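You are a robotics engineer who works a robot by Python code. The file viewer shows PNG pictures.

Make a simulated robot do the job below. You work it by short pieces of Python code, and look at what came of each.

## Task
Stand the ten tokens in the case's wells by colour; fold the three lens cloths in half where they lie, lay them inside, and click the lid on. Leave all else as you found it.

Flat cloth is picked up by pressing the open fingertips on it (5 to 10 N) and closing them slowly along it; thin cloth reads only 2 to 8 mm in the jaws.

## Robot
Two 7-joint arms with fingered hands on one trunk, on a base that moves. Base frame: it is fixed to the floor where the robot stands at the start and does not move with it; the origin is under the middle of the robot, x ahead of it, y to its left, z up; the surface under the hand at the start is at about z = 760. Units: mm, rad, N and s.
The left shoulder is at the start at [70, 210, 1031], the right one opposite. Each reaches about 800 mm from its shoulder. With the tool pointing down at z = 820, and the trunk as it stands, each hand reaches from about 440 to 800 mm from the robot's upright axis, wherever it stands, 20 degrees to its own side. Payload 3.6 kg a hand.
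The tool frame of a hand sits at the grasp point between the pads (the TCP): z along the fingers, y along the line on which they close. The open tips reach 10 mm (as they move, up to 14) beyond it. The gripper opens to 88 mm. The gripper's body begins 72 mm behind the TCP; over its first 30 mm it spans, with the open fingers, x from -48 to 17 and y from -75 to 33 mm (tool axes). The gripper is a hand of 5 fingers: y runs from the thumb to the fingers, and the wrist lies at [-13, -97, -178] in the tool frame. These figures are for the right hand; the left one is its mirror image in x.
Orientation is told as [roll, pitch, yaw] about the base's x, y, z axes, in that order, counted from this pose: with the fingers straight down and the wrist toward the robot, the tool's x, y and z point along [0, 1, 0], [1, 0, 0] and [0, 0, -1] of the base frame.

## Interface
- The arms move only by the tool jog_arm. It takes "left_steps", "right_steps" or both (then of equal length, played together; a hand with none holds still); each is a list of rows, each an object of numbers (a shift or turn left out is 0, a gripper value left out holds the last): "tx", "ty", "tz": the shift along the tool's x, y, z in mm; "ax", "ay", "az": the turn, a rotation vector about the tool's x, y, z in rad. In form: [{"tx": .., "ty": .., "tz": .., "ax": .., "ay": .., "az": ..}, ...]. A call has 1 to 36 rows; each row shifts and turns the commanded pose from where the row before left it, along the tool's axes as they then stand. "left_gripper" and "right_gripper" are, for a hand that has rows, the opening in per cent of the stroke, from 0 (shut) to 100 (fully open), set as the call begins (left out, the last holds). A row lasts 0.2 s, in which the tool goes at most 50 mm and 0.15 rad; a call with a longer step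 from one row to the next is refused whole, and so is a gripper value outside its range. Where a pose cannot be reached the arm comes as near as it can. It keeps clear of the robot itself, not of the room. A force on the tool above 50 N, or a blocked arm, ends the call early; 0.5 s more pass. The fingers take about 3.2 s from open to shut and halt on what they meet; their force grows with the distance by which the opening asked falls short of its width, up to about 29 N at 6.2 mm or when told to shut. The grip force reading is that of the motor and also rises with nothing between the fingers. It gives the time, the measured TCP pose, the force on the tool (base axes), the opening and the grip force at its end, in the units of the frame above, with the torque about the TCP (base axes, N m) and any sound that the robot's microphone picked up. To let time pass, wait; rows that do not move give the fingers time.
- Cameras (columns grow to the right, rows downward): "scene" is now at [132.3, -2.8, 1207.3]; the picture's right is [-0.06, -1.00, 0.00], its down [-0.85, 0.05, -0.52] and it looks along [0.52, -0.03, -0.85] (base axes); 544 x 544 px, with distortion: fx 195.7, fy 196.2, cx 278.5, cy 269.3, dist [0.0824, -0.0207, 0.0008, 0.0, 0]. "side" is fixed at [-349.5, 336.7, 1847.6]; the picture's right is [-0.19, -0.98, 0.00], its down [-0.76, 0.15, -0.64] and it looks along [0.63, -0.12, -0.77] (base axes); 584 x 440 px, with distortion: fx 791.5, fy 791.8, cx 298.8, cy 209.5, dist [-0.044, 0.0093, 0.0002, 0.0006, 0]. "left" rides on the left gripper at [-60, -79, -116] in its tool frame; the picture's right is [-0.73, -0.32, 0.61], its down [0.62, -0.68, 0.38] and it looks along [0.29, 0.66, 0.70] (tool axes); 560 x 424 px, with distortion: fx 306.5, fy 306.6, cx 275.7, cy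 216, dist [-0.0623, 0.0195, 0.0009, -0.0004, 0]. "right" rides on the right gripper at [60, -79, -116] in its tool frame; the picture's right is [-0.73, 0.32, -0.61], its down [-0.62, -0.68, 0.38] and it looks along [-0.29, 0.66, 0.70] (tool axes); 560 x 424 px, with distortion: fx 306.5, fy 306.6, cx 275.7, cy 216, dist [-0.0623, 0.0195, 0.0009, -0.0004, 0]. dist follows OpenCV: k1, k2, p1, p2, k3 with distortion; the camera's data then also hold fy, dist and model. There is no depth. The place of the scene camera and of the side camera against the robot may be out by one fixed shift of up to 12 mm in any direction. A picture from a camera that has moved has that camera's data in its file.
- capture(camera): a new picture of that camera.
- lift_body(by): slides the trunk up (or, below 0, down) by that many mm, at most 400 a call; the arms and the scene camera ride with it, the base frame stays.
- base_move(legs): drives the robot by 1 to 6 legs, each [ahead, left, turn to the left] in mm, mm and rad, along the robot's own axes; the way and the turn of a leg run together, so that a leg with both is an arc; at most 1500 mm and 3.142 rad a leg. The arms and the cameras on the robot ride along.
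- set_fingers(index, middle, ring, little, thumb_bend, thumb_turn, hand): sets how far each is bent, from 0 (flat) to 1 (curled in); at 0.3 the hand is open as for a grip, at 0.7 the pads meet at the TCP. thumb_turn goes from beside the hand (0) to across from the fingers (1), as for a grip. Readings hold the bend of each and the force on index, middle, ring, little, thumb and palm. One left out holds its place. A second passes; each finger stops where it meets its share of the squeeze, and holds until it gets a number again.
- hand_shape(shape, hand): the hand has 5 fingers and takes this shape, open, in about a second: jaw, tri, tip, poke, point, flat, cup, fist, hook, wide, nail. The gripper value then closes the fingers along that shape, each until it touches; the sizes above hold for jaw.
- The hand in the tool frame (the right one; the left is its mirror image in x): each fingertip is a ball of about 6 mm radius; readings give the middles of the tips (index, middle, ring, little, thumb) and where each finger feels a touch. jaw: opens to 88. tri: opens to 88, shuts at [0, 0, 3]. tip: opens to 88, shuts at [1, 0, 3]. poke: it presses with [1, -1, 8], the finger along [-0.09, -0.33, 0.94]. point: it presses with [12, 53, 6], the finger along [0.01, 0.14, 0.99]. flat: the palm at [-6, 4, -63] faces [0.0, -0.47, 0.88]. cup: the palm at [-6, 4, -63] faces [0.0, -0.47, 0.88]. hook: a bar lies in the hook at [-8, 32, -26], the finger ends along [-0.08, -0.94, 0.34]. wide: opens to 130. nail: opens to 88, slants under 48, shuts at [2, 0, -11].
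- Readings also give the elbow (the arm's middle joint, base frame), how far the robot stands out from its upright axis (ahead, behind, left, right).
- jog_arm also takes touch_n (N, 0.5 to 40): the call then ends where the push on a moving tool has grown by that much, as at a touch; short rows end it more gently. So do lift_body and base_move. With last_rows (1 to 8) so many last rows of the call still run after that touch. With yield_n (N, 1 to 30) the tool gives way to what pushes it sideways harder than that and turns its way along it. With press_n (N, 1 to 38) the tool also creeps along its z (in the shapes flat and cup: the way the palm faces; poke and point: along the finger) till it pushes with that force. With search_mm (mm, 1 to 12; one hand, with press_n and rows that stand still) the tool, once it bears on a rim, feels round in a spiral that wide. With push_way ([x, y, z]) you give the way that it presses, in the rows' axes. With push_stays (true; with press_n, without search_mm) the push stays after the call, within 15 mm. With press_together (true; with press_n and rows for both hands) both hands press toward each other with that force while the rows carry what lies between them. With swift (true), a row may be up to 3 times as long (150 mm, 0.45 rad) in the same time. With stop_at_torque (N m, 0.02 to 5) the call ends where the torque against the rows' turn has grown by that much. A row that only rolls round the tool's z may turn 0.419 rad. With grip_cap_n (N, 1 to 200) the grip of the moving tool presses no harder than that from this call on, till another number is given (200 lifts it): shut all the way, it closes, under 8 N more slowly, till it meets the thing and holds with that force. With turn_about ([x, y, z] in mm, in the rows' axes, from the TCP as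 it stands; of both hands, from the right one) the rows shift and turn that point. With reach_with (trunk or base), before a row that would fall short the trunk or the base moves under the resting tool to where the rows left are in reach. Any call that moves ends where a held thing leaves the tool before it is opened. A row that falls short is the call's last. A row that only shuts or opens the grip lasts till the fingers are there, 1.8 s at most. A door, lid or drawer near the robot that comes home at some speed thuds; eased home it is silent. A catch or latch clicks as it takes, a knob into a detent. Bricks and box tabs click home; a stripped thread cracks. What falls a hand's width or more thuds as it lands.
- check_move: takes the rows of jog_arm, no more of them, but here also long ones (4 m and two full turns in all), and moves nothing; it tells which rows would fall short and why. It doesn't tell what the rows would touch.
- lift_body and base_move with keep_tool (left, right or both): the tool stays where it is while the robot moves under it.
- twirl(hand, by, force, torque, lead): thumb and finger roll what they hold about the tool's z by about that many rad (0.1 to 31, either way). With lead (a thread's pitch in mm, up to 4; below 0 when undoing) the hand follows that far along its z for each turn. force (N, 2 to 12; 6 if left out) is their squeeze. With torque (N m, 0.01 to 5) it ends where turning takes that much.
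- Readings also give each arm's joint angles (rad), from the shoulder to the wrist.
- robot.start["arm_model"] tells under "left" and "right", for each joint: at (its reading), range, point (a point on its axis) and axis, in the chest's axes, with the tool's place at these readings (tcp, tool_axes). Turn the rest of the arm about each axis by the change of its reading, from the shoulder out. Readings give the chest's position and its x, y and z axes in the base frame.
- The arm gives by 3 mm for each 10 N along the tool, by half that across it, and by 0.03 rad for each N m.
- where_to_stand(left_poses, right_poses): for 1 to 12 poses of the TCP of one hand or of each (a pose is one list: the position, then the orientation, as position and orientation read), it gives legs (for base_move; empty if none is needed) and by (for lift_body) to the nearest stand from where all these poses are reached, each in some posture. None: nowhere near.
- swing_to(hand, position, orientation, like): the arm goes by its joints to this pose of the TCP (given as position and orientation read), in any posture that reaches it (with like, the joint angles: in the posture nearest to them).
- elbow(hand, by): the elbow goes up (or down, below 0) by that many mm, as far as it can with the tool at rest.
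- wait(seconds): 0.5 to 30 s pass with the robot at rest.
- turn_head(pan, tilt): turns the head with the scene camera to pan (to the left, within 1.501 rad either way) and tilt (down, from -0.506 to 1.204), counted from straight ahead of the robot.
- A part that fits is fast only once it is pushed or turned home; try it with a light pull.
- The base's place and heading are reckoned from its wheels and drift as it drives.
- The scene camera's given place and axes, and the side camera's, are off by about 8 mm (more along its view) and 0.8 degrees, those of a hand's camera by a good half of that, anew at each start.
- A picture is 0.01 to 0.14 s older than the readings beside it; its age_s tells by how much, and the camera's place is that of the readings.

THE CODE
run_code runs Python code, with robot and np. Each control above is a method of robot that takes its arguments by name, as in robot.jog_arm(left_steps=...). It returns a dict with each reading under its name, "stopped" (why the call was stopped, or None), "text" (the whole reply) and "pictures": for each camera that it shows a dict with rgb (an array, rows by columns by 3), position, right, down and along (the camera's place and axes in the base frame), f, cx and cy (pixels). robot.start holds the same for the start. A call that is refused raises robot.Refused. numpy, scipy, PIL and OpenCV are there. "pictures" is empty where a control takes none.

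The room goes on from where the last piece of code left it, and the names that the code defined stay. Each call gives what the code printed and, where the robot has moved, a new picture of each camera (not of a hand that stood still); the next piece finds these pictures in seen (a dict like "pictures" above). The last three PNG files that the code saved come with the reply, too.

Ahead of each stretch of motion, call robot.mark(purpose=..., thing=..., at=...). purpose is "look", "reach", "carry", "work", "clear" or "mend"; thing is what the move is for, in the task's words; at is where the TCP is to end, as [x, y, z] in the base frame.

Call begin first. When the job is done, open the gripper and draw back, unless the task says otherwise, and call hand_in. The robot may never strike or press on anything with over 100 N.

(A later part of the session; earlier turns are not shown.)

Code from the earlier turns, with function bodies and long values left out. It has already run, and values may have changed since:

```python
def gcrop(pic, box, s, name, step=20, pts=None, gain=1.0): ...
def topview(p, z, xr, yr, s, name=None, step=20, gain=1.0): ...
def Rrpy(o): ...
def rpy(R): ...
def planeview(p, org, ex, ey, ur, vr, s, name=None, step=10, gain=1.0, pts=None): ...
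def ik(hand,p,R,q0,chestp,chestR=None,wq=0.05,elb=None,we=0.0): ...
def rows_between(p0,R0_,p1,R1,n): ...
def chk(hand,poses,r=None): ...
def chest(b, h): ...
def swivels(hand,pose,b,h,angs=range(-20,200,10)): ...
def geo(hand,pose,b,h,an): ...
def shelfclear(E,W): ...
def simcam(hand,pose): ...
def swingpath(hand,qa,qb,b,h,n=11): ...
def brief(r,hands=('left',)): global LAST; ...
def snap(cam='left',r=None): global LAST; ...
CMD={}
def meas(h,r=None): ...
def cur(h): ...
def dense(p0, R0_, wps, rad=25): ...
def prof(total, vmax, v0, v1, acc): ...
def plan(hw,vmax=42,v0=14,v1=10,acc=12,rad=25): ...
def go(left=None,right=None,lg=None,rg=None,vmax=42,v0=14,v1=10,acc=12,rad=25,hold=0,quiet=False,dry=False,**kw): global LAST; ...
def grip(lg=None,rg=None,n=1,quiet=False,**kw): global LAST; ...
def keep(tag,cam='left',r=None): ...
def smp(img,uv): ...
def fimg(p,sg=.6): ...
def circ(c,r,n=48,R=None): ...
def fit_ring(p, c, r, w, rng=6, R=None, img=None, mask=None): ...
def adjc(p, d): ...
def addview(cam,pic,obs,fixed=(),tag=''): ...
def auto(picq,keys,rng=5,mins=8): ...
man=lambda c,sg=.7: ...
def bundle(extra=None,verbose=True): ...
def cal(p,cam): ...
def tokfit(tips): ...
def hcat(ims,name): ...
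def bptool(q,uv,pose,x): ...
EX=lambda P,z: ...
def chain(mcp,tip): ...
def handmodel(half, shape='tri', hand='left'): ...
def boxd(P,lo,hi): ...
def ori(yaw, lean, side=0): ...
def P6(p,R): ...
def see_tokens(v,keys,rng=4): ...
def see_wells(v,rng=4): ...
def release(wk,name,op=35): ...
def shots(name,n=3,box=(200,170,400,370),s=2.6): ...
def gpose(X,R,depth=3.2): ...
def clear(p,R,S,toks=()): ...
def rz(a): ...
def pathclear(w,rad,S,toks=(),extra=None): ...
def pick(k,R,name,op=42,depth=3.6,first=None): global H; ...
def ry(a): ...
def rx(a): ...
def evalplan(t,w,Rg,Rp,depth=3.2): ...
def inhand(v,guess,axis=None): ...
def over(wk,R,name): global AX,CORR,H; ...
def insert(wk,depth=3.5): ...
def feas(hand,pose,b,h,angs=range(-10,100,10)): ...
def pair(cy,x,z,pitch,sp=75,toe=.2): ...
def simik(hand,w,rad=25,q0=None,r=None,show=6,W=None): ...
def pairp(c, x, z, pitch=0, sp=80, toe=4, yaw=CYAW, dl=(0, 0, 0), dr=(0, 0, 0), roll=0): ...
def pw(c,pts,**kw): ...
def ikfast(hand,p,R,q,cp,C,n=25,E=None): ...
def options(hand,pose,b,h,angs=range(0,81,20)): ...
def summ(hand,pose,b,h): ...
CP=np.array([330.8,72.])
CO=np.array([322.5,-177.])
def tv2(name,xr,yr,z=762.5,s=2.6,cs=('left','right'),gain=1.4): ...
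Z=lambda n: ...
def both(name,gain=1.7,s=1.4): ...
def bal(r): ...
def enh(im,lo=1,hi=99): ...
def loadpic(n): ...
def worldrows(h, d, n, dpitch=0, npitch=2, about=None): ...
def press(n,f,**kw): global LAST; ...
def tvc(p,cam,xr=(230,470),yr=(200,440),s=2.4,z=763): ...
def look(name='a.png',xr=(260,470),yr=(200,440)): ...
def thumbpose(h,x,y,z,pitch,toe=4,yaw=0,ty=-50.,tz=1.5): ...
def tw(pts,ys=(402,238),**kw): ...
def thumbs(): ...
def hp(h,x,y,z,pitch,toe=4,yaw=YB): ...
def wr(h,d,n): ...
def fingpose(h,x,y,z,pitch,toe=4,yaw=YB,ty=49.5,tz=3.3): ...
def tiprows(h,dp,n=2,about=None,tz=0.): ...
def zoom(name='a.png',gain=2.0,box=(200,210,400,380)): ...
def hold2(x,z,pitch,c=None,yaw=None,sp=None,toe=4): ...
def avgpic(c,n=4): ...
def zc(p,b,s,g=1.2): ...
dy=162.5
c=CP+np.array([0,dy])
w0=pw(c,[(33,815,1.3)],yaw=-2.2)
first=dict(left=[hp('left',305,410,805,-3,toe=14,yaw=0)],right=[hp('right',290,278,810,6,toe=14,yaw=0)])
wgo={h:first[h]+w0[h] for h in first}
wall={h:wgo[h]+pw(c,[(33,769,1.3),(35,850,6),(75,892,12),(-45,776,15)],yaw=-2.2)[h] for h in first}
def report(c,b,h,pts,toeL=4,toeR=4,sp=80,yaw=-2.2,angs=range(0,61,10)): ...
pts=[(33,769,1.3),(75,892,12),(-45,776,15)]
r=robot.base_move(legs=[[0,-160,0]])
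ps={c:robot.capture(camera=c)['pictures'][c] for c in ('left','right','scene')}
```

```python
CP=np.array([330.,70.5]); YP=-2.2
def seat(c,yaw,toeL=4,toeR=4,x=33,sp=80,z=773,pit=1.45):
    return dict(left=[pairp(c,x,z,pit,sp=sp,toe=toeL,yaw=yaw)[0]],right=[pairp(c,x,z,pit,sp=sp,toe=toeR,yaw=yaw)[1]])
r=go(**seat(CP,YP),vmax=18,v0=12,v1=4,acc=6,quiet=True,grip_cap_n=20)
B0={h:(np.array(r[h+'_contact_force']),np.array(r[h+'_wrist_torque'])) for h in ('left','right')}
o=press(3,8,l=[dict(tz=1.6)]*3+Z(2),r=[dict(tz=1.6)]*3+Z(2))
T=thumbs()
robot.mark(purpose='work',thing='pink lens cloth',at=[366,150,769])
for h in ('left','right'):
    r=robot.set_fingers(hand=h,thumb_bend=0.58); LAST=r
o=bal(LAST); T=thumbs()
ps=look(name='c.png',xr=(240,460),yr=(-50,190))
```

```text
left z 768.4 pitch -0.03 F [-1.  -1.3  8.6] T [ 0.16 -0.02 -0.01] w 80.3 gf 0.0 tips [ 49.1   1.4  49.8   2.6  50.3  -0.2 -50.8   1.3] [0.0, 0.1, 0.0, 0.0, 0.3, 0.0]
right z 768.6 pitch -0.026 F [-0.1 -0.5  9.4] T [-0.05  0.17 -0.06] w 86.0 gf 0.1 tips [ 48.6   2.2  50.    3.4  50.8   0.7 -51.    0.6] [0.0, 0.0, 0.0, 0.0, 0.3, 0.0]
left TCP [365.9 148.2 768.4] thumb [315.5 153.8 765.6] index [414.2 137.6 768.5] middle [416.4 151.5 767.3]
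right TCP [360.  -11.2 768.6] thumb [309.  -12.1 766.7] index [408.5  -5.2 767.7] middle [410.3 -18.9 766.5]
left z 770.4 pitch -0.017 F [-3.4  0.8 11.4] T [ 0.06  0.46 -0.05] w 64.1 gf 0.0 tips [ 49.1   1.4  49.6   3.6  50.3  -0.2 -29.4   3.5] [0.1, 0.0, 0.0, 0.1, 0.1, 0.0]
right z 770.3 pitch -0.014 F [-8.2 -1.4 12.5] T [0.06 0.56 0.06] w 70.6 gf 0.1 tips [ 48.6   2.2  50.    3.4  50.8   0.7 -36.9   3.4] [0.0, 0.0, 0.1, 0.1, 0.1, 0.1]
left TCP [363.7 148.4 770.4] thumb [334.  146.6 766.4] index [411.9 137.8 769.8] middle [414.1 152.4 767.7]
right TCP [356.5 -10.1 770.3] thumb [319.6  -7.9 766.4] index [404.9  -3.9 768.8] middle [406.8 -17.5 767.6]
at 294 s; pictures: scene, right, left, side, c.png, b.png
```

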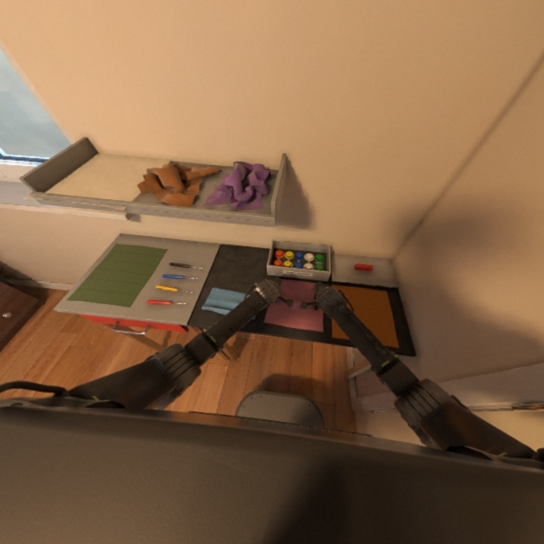

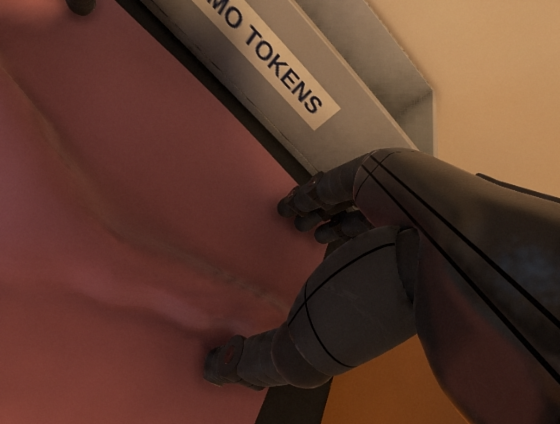

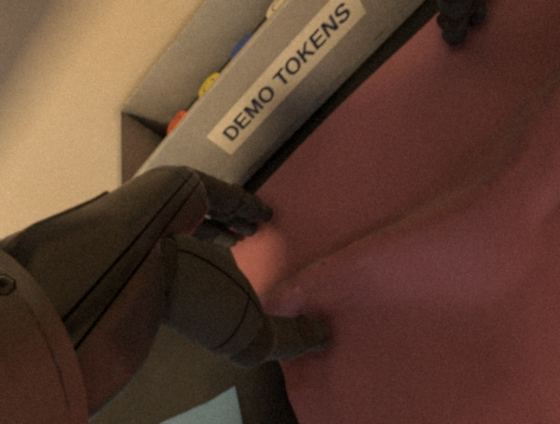

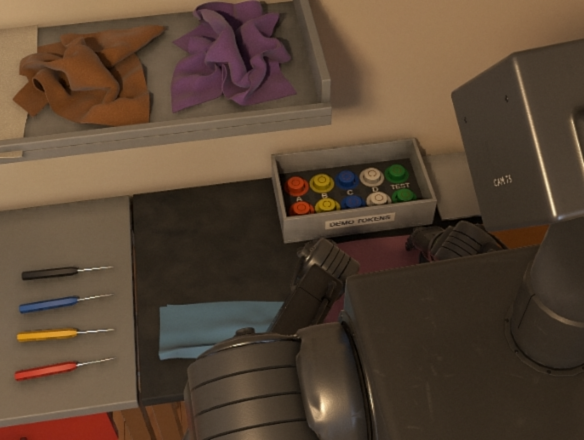

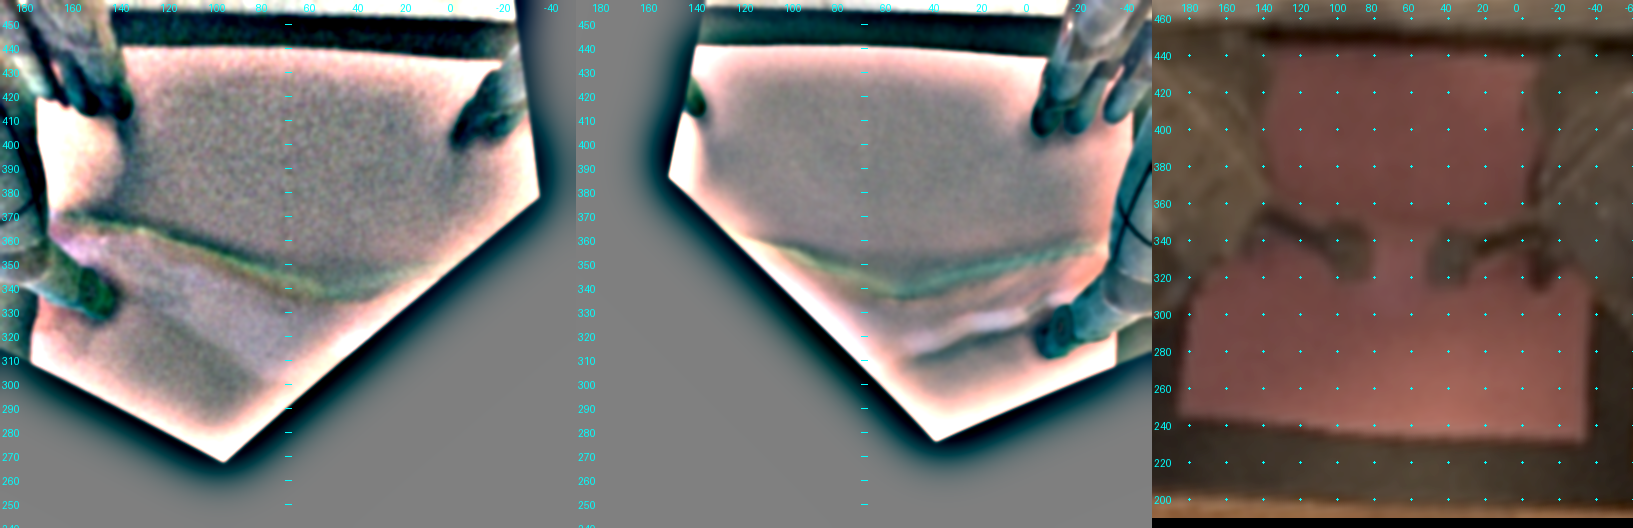

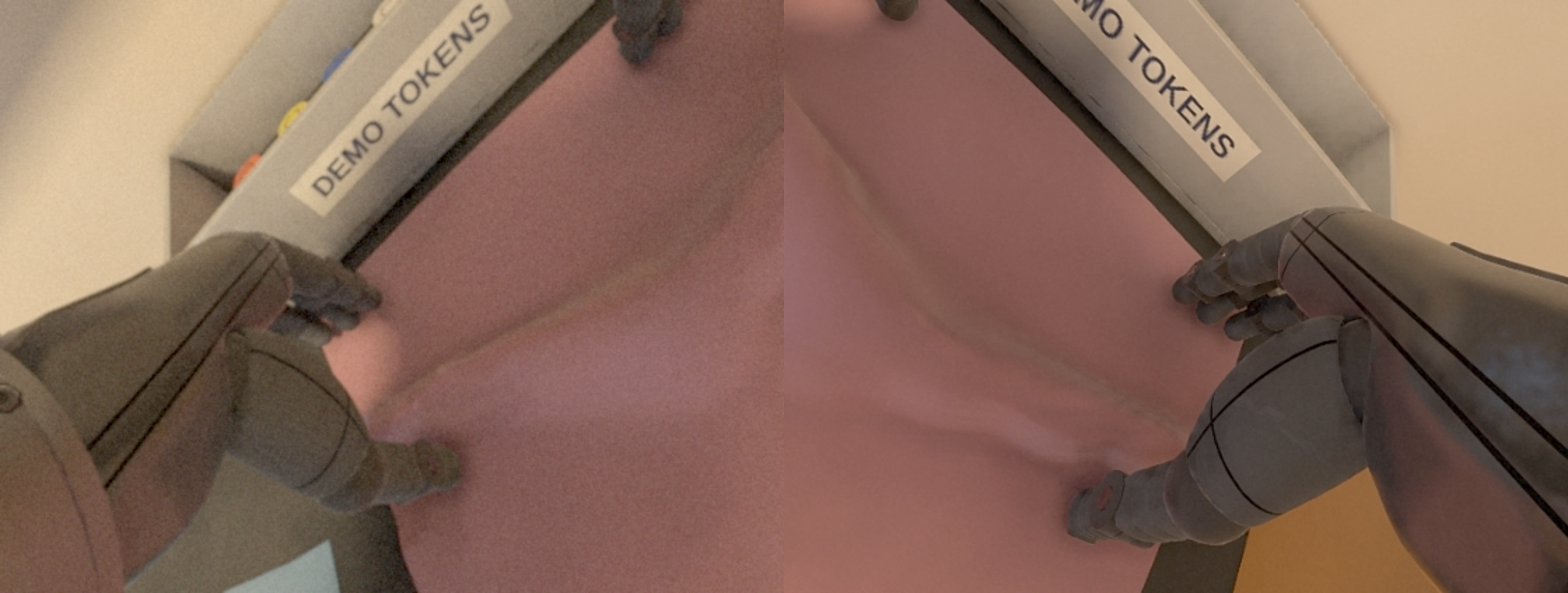

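```python
o=press(3,7.5,l=tiprows('left',-0.024,tz=-0.6)+Z(1),r=tiprows('right',-0.026,tz=-0.9)+Z(1))
for h in ('left','right'):
    r=robot.set_fingers(hand=h,index=0.7,middle=0.7,ring=0.7,little=0.7); LAST=r
o=bal(LAST); T=thumbs()
ps=look(name='c.png',xr=(240,460),yr=(-50,190)); zoom()
```

```text
left z 771.2 pitch -0.044 F [-3.8  1.4  7.6] T [ 0.01  0.28 -0.08] w 64.4 gf 0.0 tips [ 49.1   1.4  49.6   3.6  50.3  -0.2 -29.4   3.5] [0.0, 0.1, 0.0, 0.0, 0.0, 0.0]
right z 771.8 pitch -0.045 F [-3.7 -1.4  7.9] T [0.06 0.29 0.05] w 62.3 gf 0.0 tips [ 48.6   2.2  50.    3.4  50.8   0.7 -28.2   3.3] [0.1, 0.0, 0.0, 0.0, 0.0, 0.0]
left z 772.2 pitch -0.065 F [ 4.7 -1.7  7.9] T [ 0.1  -0.34 -0.1 ] w 13.0 gf 0.0 tips [  6.1   3.4  27.    7.7   7.1  -0.3 -21.7   1.8] [0.1, 0.0, 0.0, 0.0, 0.0, 0.0]
right z 772.3 pitch -0.056 F [ 0.  -0.7  9.7] T [0.02 0.1  0.05] w 21.6 gf 0.0 tips [ 10.7   4.7  23.7   5.7   9.4   1.1 -25.8   3.5] [0.0, 0.0, 0.1, 0.0, 0.0, 0.1]
left TCP [368.7 147.8 772.2] thumb [346.7 144.8 769. ] index [374.3 141.4 769.2] middle [397.2 155.9 766.3]
right TCP [361.4 -10.4 772.3] thumb [335.6  -5.5 767.3] index [372.2  -5.3 768.2] middle [385.7 -19.6 768. ]
at 299 s; pictures: scene, right, left, side, c.png, b.png, a.png
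```

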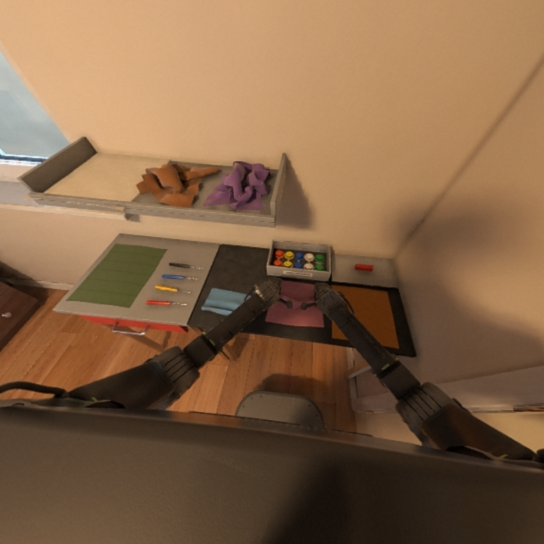

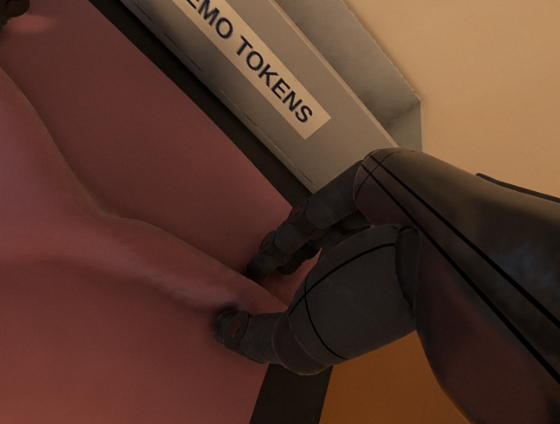

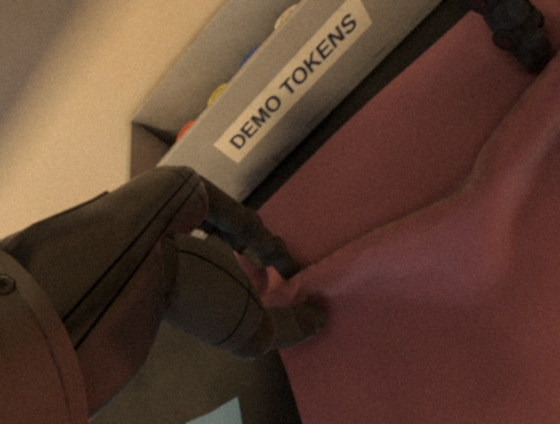

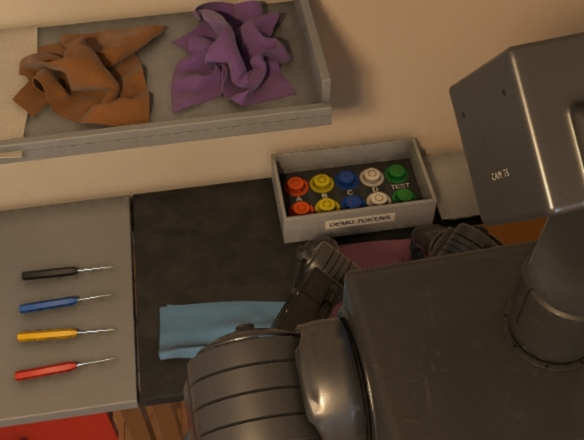

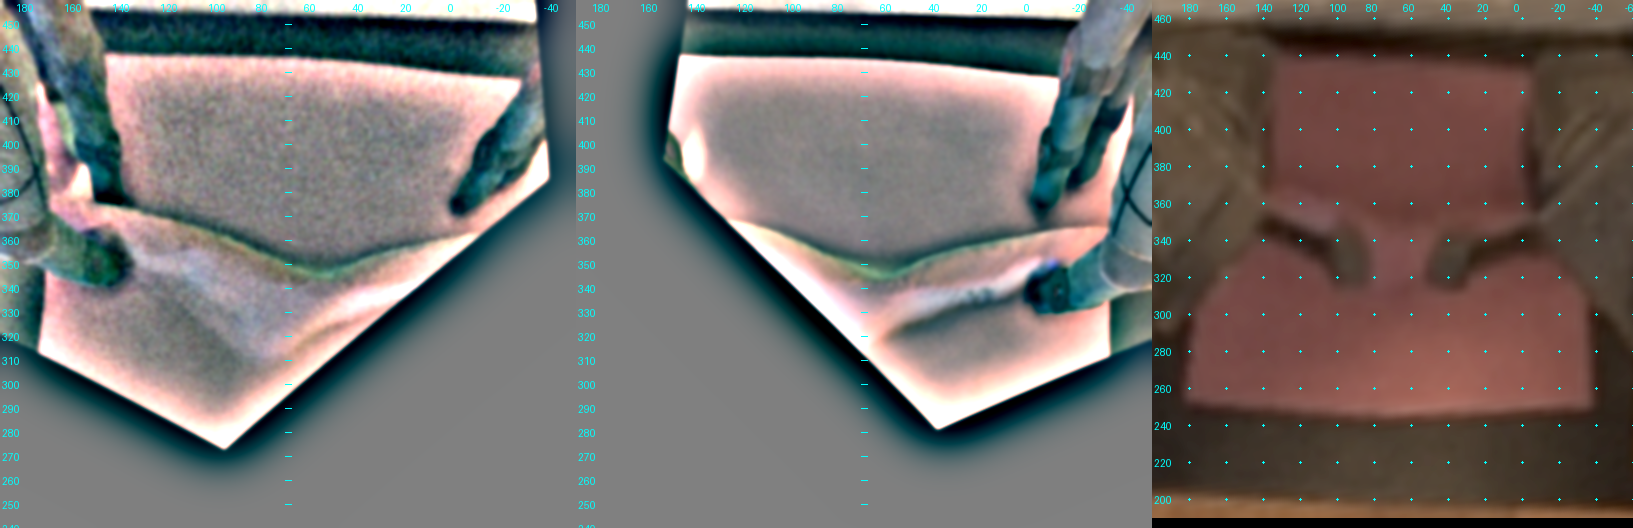

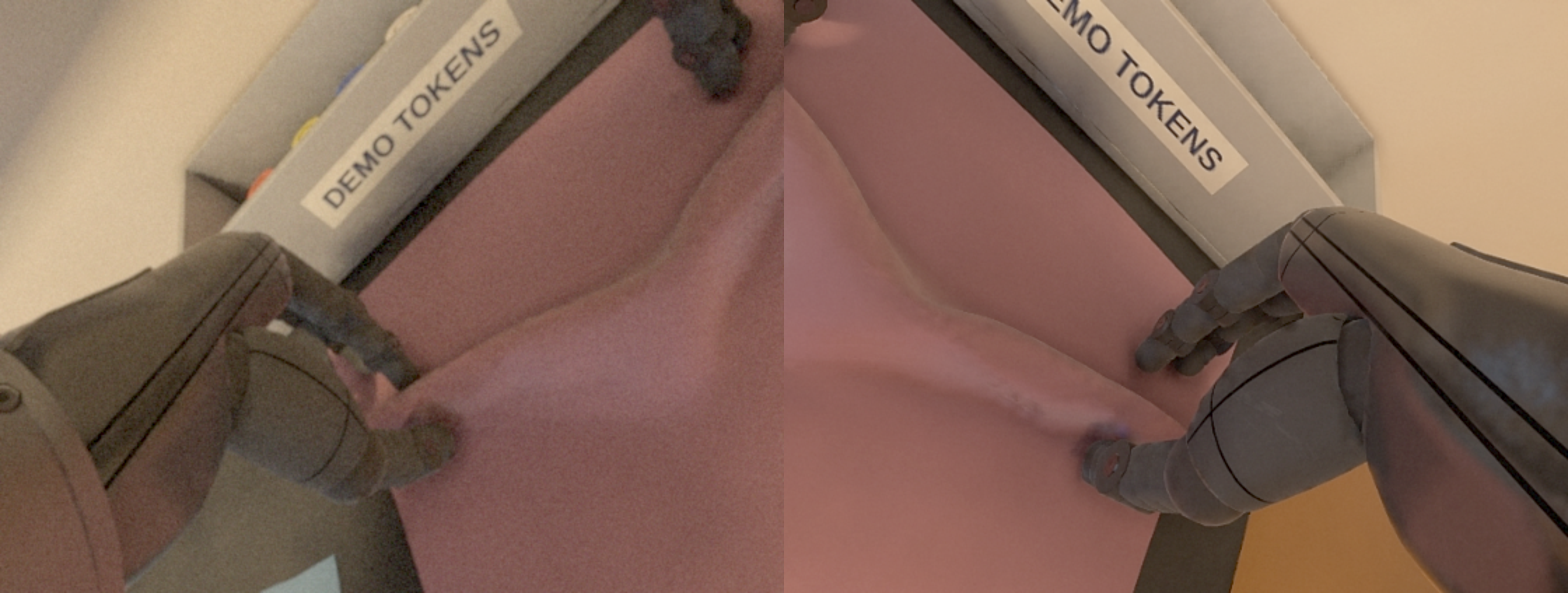

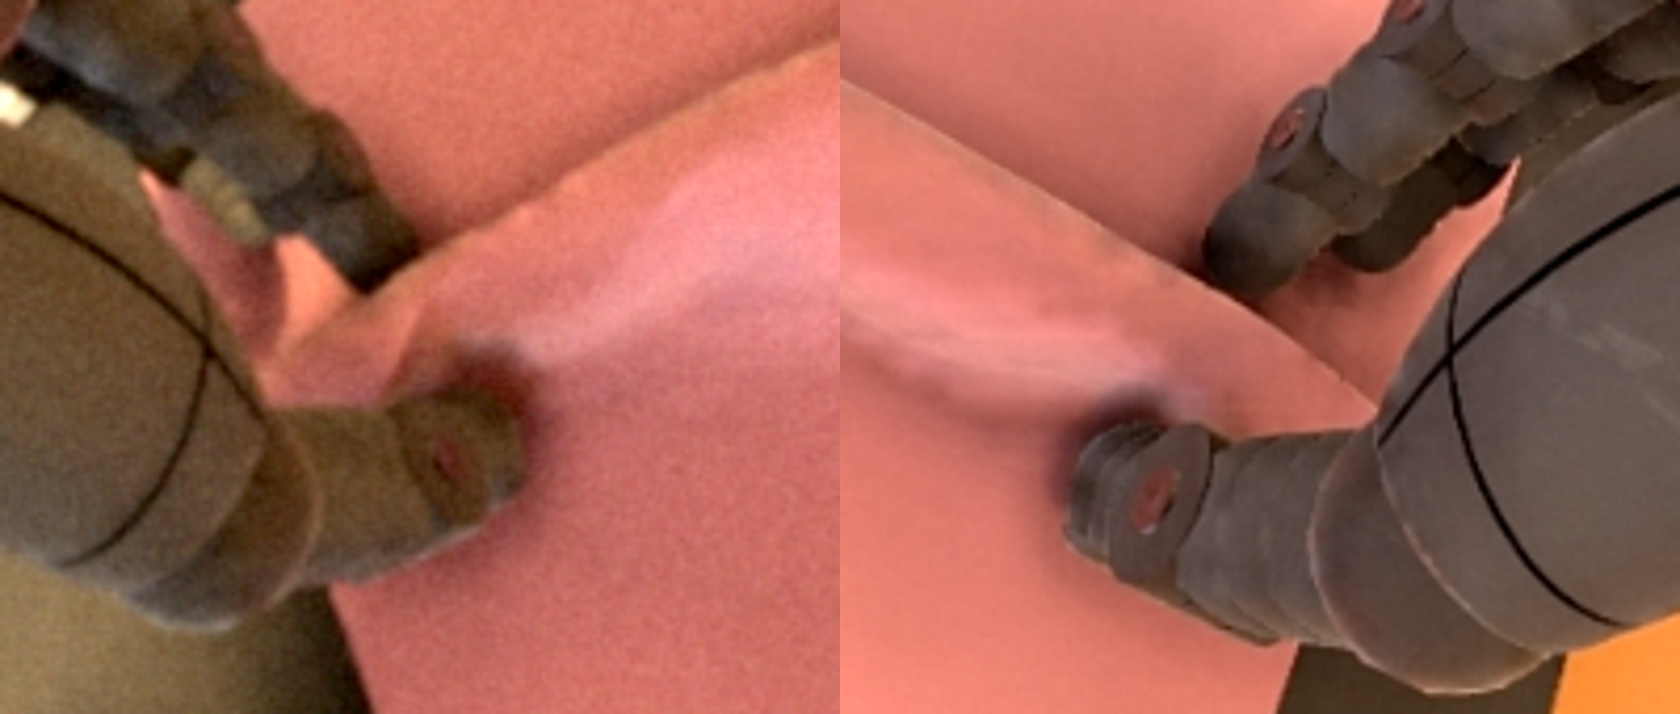

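```python
o=press(3,5,l=[dict(tz=-0.4)]*3+Z(3),r=[dict(tz=-0.4)]*3+Z(3),left_gripper=0.,right_gripper=0.,grip_cap_n=13)
T=thumbs()
r=robot.jog_arm(left_steps=wr('left',(0,0,5),1)+wr('left',(0,0,22),3),right_steps=wr('right',(0,0,5),1)+wr('right',(0,0,22),3)); LAST=r; CMD.clear(); bal(r)
T=thumbs()
ps=look(name='c.png',xr=(240,460),yr=(-50,190)); zoom()
```

```text
left z 770.5 pitch -0.049 F [-2.1 -1.2  4.2] T [-0.02  0.07 -0.03] w 0.7 gf 13.0 tips [  0.    2.5   6.4   2.1  -1.1  -0.2 -10.5   2.3] [0.1, 0.0, 0.0, 0.0, 0.5, 0.0]
right z 771.1 pitch -0.052 F [-0.5  1.5  4.1] T [ 0.    0.06 -0.03] w 0.0 gf 12.6 tips [  0.2   2.8   0.2   2.4  -1.7   0.6 -10.1   1.8] [0.1, 0.0, 0.0, 0.1, 0.1, 0.0]
left TCP [365.3 148.5 770.5] thumb [354.9 148.8 767.7] index [364.7 141.6 768. ] middle [372.8 156.9 768.7]
right TCP [360.1 -10.5 771.1] thumb [350.1 -10.  768.8] index [360.3  -6.7 768.3] middle [360.7 -19.3 768.7]
left z 795.6 pitch -0.049 F [-0.1 -1.8 -0.6] T [ 0.06 -0.03 -0.01] w 0.0 gf 13.0 tips [ 0.   2.5  6.4  2.1 -1.1 -0.2 -4.   0.3] [0.0, 0.0, 0.0, 0.0, 0.0, 0.0]
right z 796.1 pitch -0.052 F [ 0.1  1.5 -0.8] T [ 0.01 -0.06 -0.02] w 0.0 gf 12.8 tips [  1.1   3.5  -1.7   2.8  -1.7   0.6 -10.1   1.8] [0.1, 0.1, 0.0, 0.0, 0.0, 0.0]
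left TCP [366.  148.5 795.6] thumb [362.2 150.2 795.1] index [365.4 141.6 793.1] middle [373.5 156.9 793.8]
right TCP [359.9 -10.7 796.1] thumb [349.9 -10.2 793.8] index [361.1  -7.3 792.7] middle [358.6 -19.3 793.2]
at 303 s; pictures: scene, right, left, side, c.png, b.png, a.png
```

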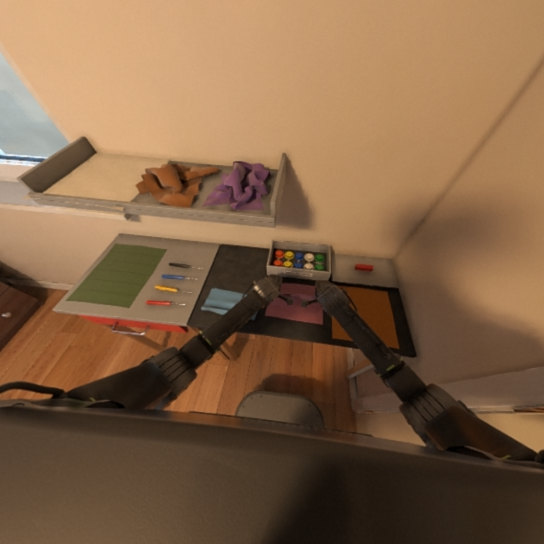

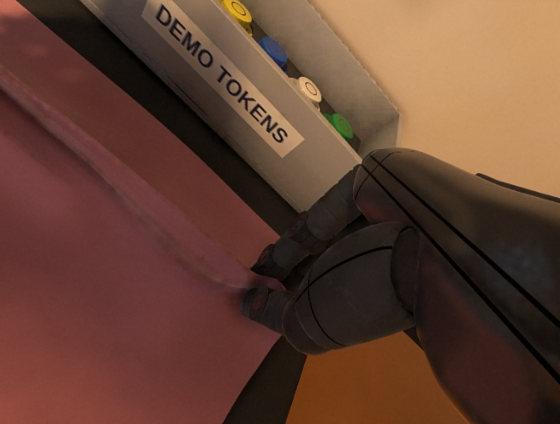

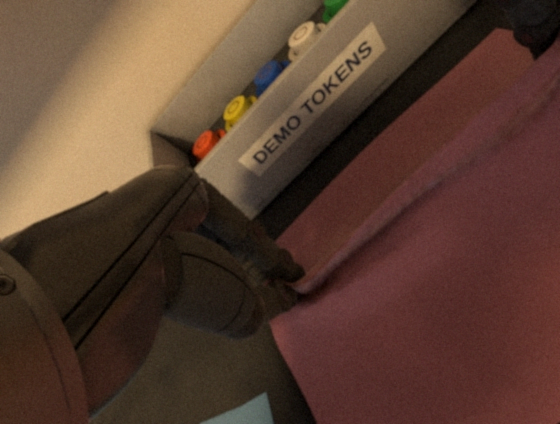

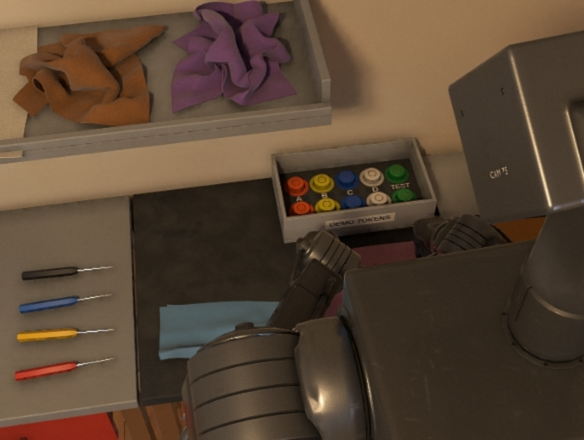

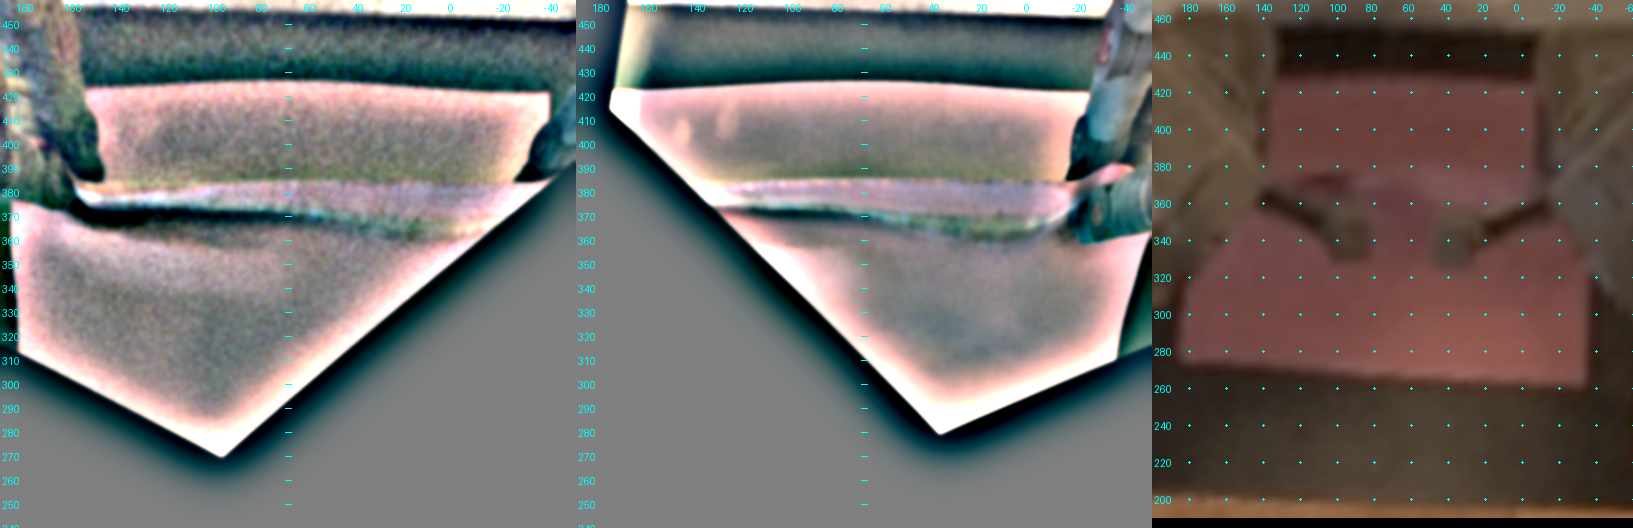

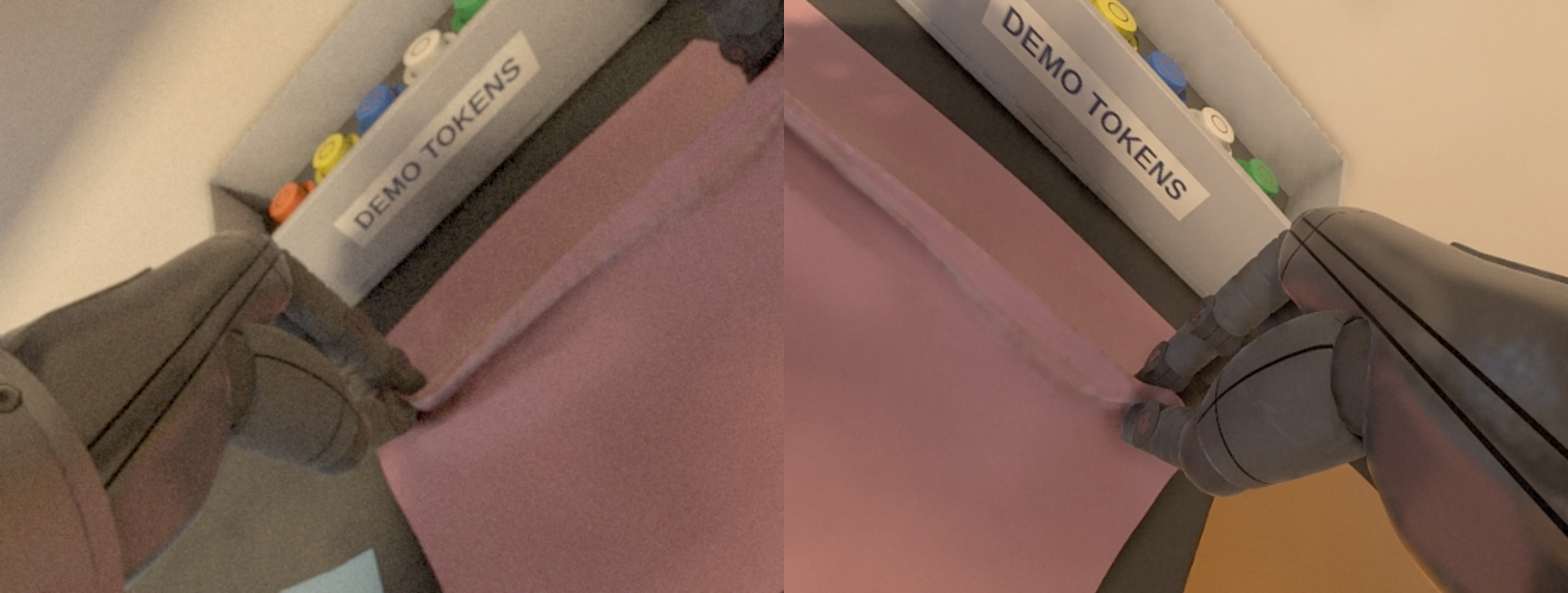

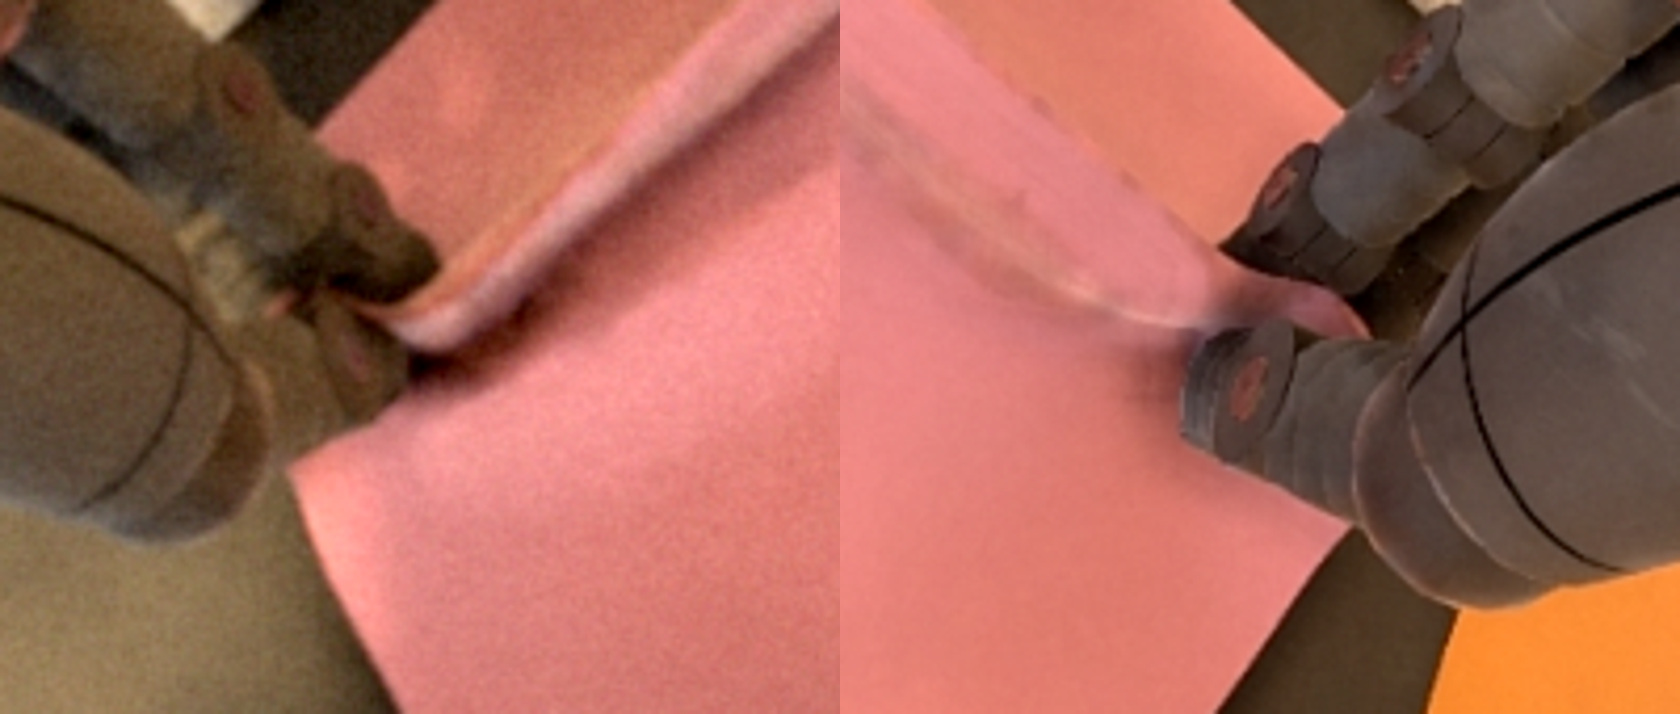

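```python
def hold3(x,z,pitch,yc,yaw,sp,toeL=4,toeR=4):
    l=pairp(np.array([x,yc]),0,z,pitch,sp=sp,yaw=yaw,toe=toeL)[0]; r_=pairp(np.array([x,yc]),0,z,pitch,sp=sp,yaw=yaw,toe=toeR)[1]; return l,r_
def seq(pts,**kw):
    P=[hold3(*p,**kw) for p in pts]; return dict(left=[p[0] for p in P],right=[p[1] for p in P])
up=seq([(372,845,7,69,-2.2,79.8),(400,888,14,68.5,-2.2,79.8),(430,896,18,68,-2.2,79.8)])
go(**up,dry=True)
r=go(**up,vmax=22,v0=10,v1=6,acc=6,rad=25,hold=1)
ps={c:robot.capture(camera=c)['pictures'][c] for c in ('left','right','scene','side')}
hcat([gcrop(ps[c],(0,0,560,424),1.4,None,0,gain=1.7) for c in ('left','right')],'b.png')
```

```text
6 rows every row is in reach
left fingertips at the last pose, as now bent (base frame): [[433.0, 141.0, 893.0], [441.0, 156.0, 897.0], [434.0, 171.0, 896.0], [434.0, 183.0, 906.0], [429.0, 150.0, 894.0]]
right fingertips at the last pose, as now bent (base frame): [[429.0, -8.0, 893.0], [428.0, -21.0, 893.0], [426.0, -35.0, 895.0], [425.0, -48.0, 906.0], [418.0, -13.0, 891.0]]
t 305.3 stopped=None
 left p [433.0, 147.6, 896.2] o [0.024, -0.312, -0.11] F [-0.6, -1.0, 0.3] T [-0.07, -0.02, -0.1] w 0.0 gf 13.4 ff [0.1, 0.0, 0.0, 0.0, 0.1, 0.1]
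   q [0.387, 0.202, -0.721, 1.576, -0.215, -0.977, 0.745] elb [57.0, 354.0, 1015.0]
 right p [426.9, -12.0, 895.6] o [-0.018, -0.307, 0.035] F [1.0, 2.2, 0.5] T [-0.06, 0.15, -0.09] w 0.0 gf 13.0 ff [0.1, 0.1, 0.1, 0.0, 0.0, 0.0]
   q [0.312, 0.323, -0.625, 1.679, -0.166, -0.981, 0.744] elb [37.0, -190.0, 1014.0]
  left joints allow a turn about the tool's z of: [2.618, -0.698] | right joints allow a turn about the tool's z of: [0.873, -3.84]
at 305 s; pictures: scene, right, left, side, b.png
```

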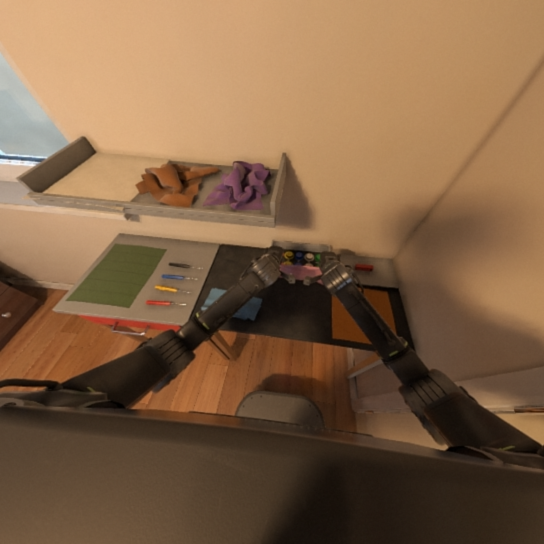

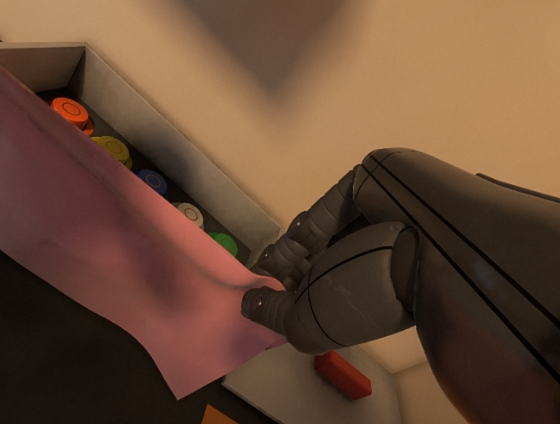

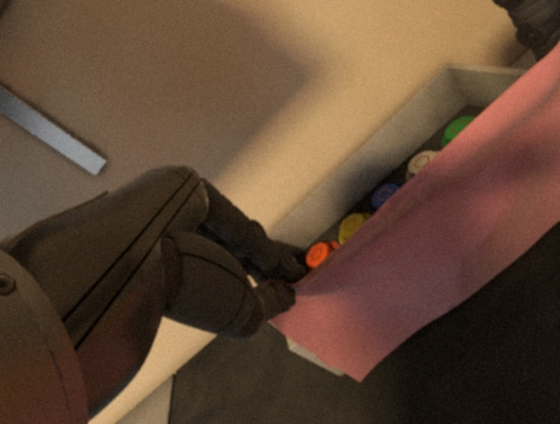

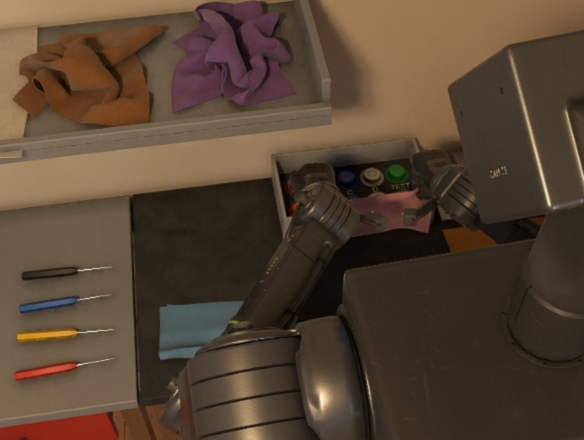

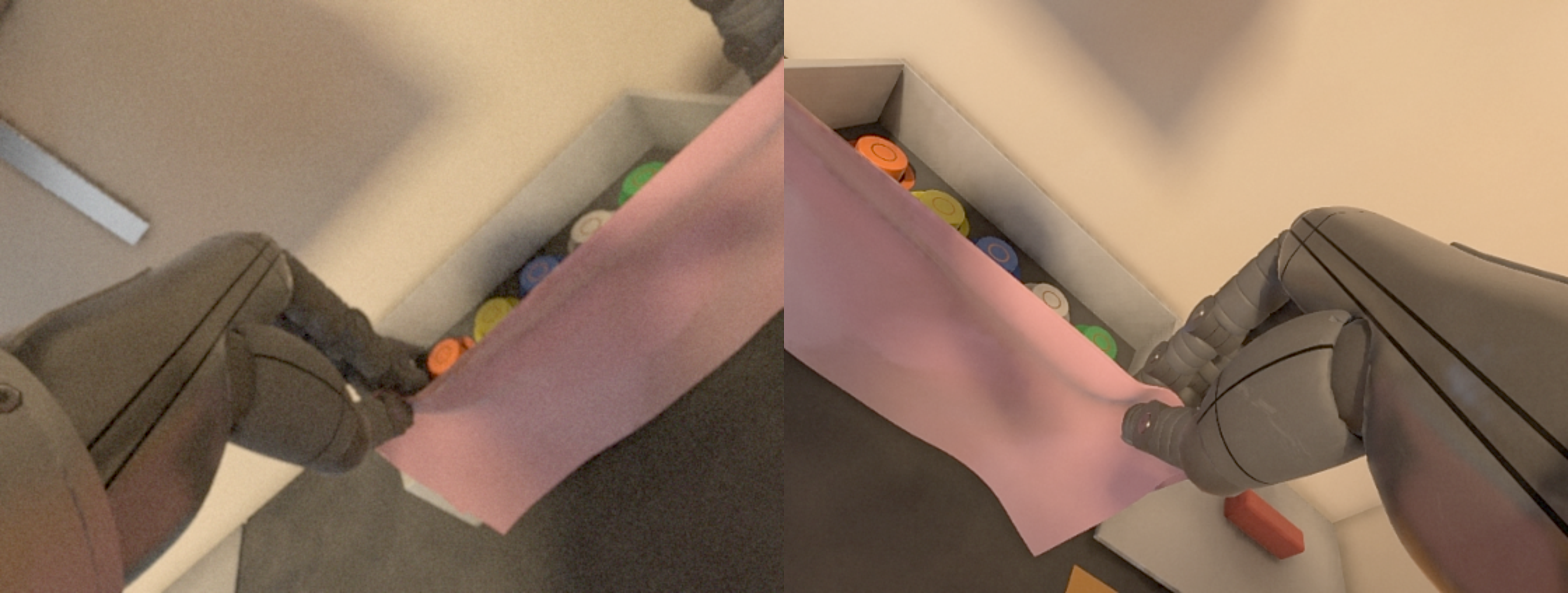

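```python
LIDV={'r1':ps['right']}
dn=seq([(418,872,18,68.5,-2.2,79.6),(378,826,17,70,-2.2,79.6),(320,803,16,71,-2.2,79.6),(288,786,15,72,-2.2,79.6),(278,775.5,14,72.5,-2.2,79.6)])
robot.mark(purpose='work',thing='pink lens cloth',at=[281,152,776])
r=go(**dn,vmax=20,v0=8,v1=5,acc=5,rad=25)
ps=look(name='c.png',xr=(220,440),yr=(-50,190))
```

```text
t 308.6 stopped=None
 left p [281.6, 151.7, 776.1] o [0.014, -0.25, -0.108] F [0.7, -0.4, 0.9] T [-0.08, 0.14, -0.13] w 0.0 gf 13.0 ff [0.0, 0.0, 0.0, 0.1, 0.0, 0.0]
   q [-0.024, 0.264, -0.77, 1.658, -0.555, -0.826, 0.986] elb [-65.0, 372.0, 987.0]
 right p [275.2, -7.4, 776.1] o [-0.019, -0.25, 0.033] F [1.2, 1.5, 1.6] T [-0.02, 0.21, -0.02] w 0.0 gf 12.4 ff [0.0, 0.0, 0.0, 0.0, 0.1, 0.0]
   q [-0.119, 0.34, -0.651, 1.738, -0.536, -0.803, 0.988] elb [-88.0, -195.0, 993.0]
  left joints allow a turn about the tool's z of: [1.571, -0.698] | right joints allow a turn about the tool's z of: [0.873, -1.745]
at 309 s; pictures: scene, right, left, side, c.png, b.png
```

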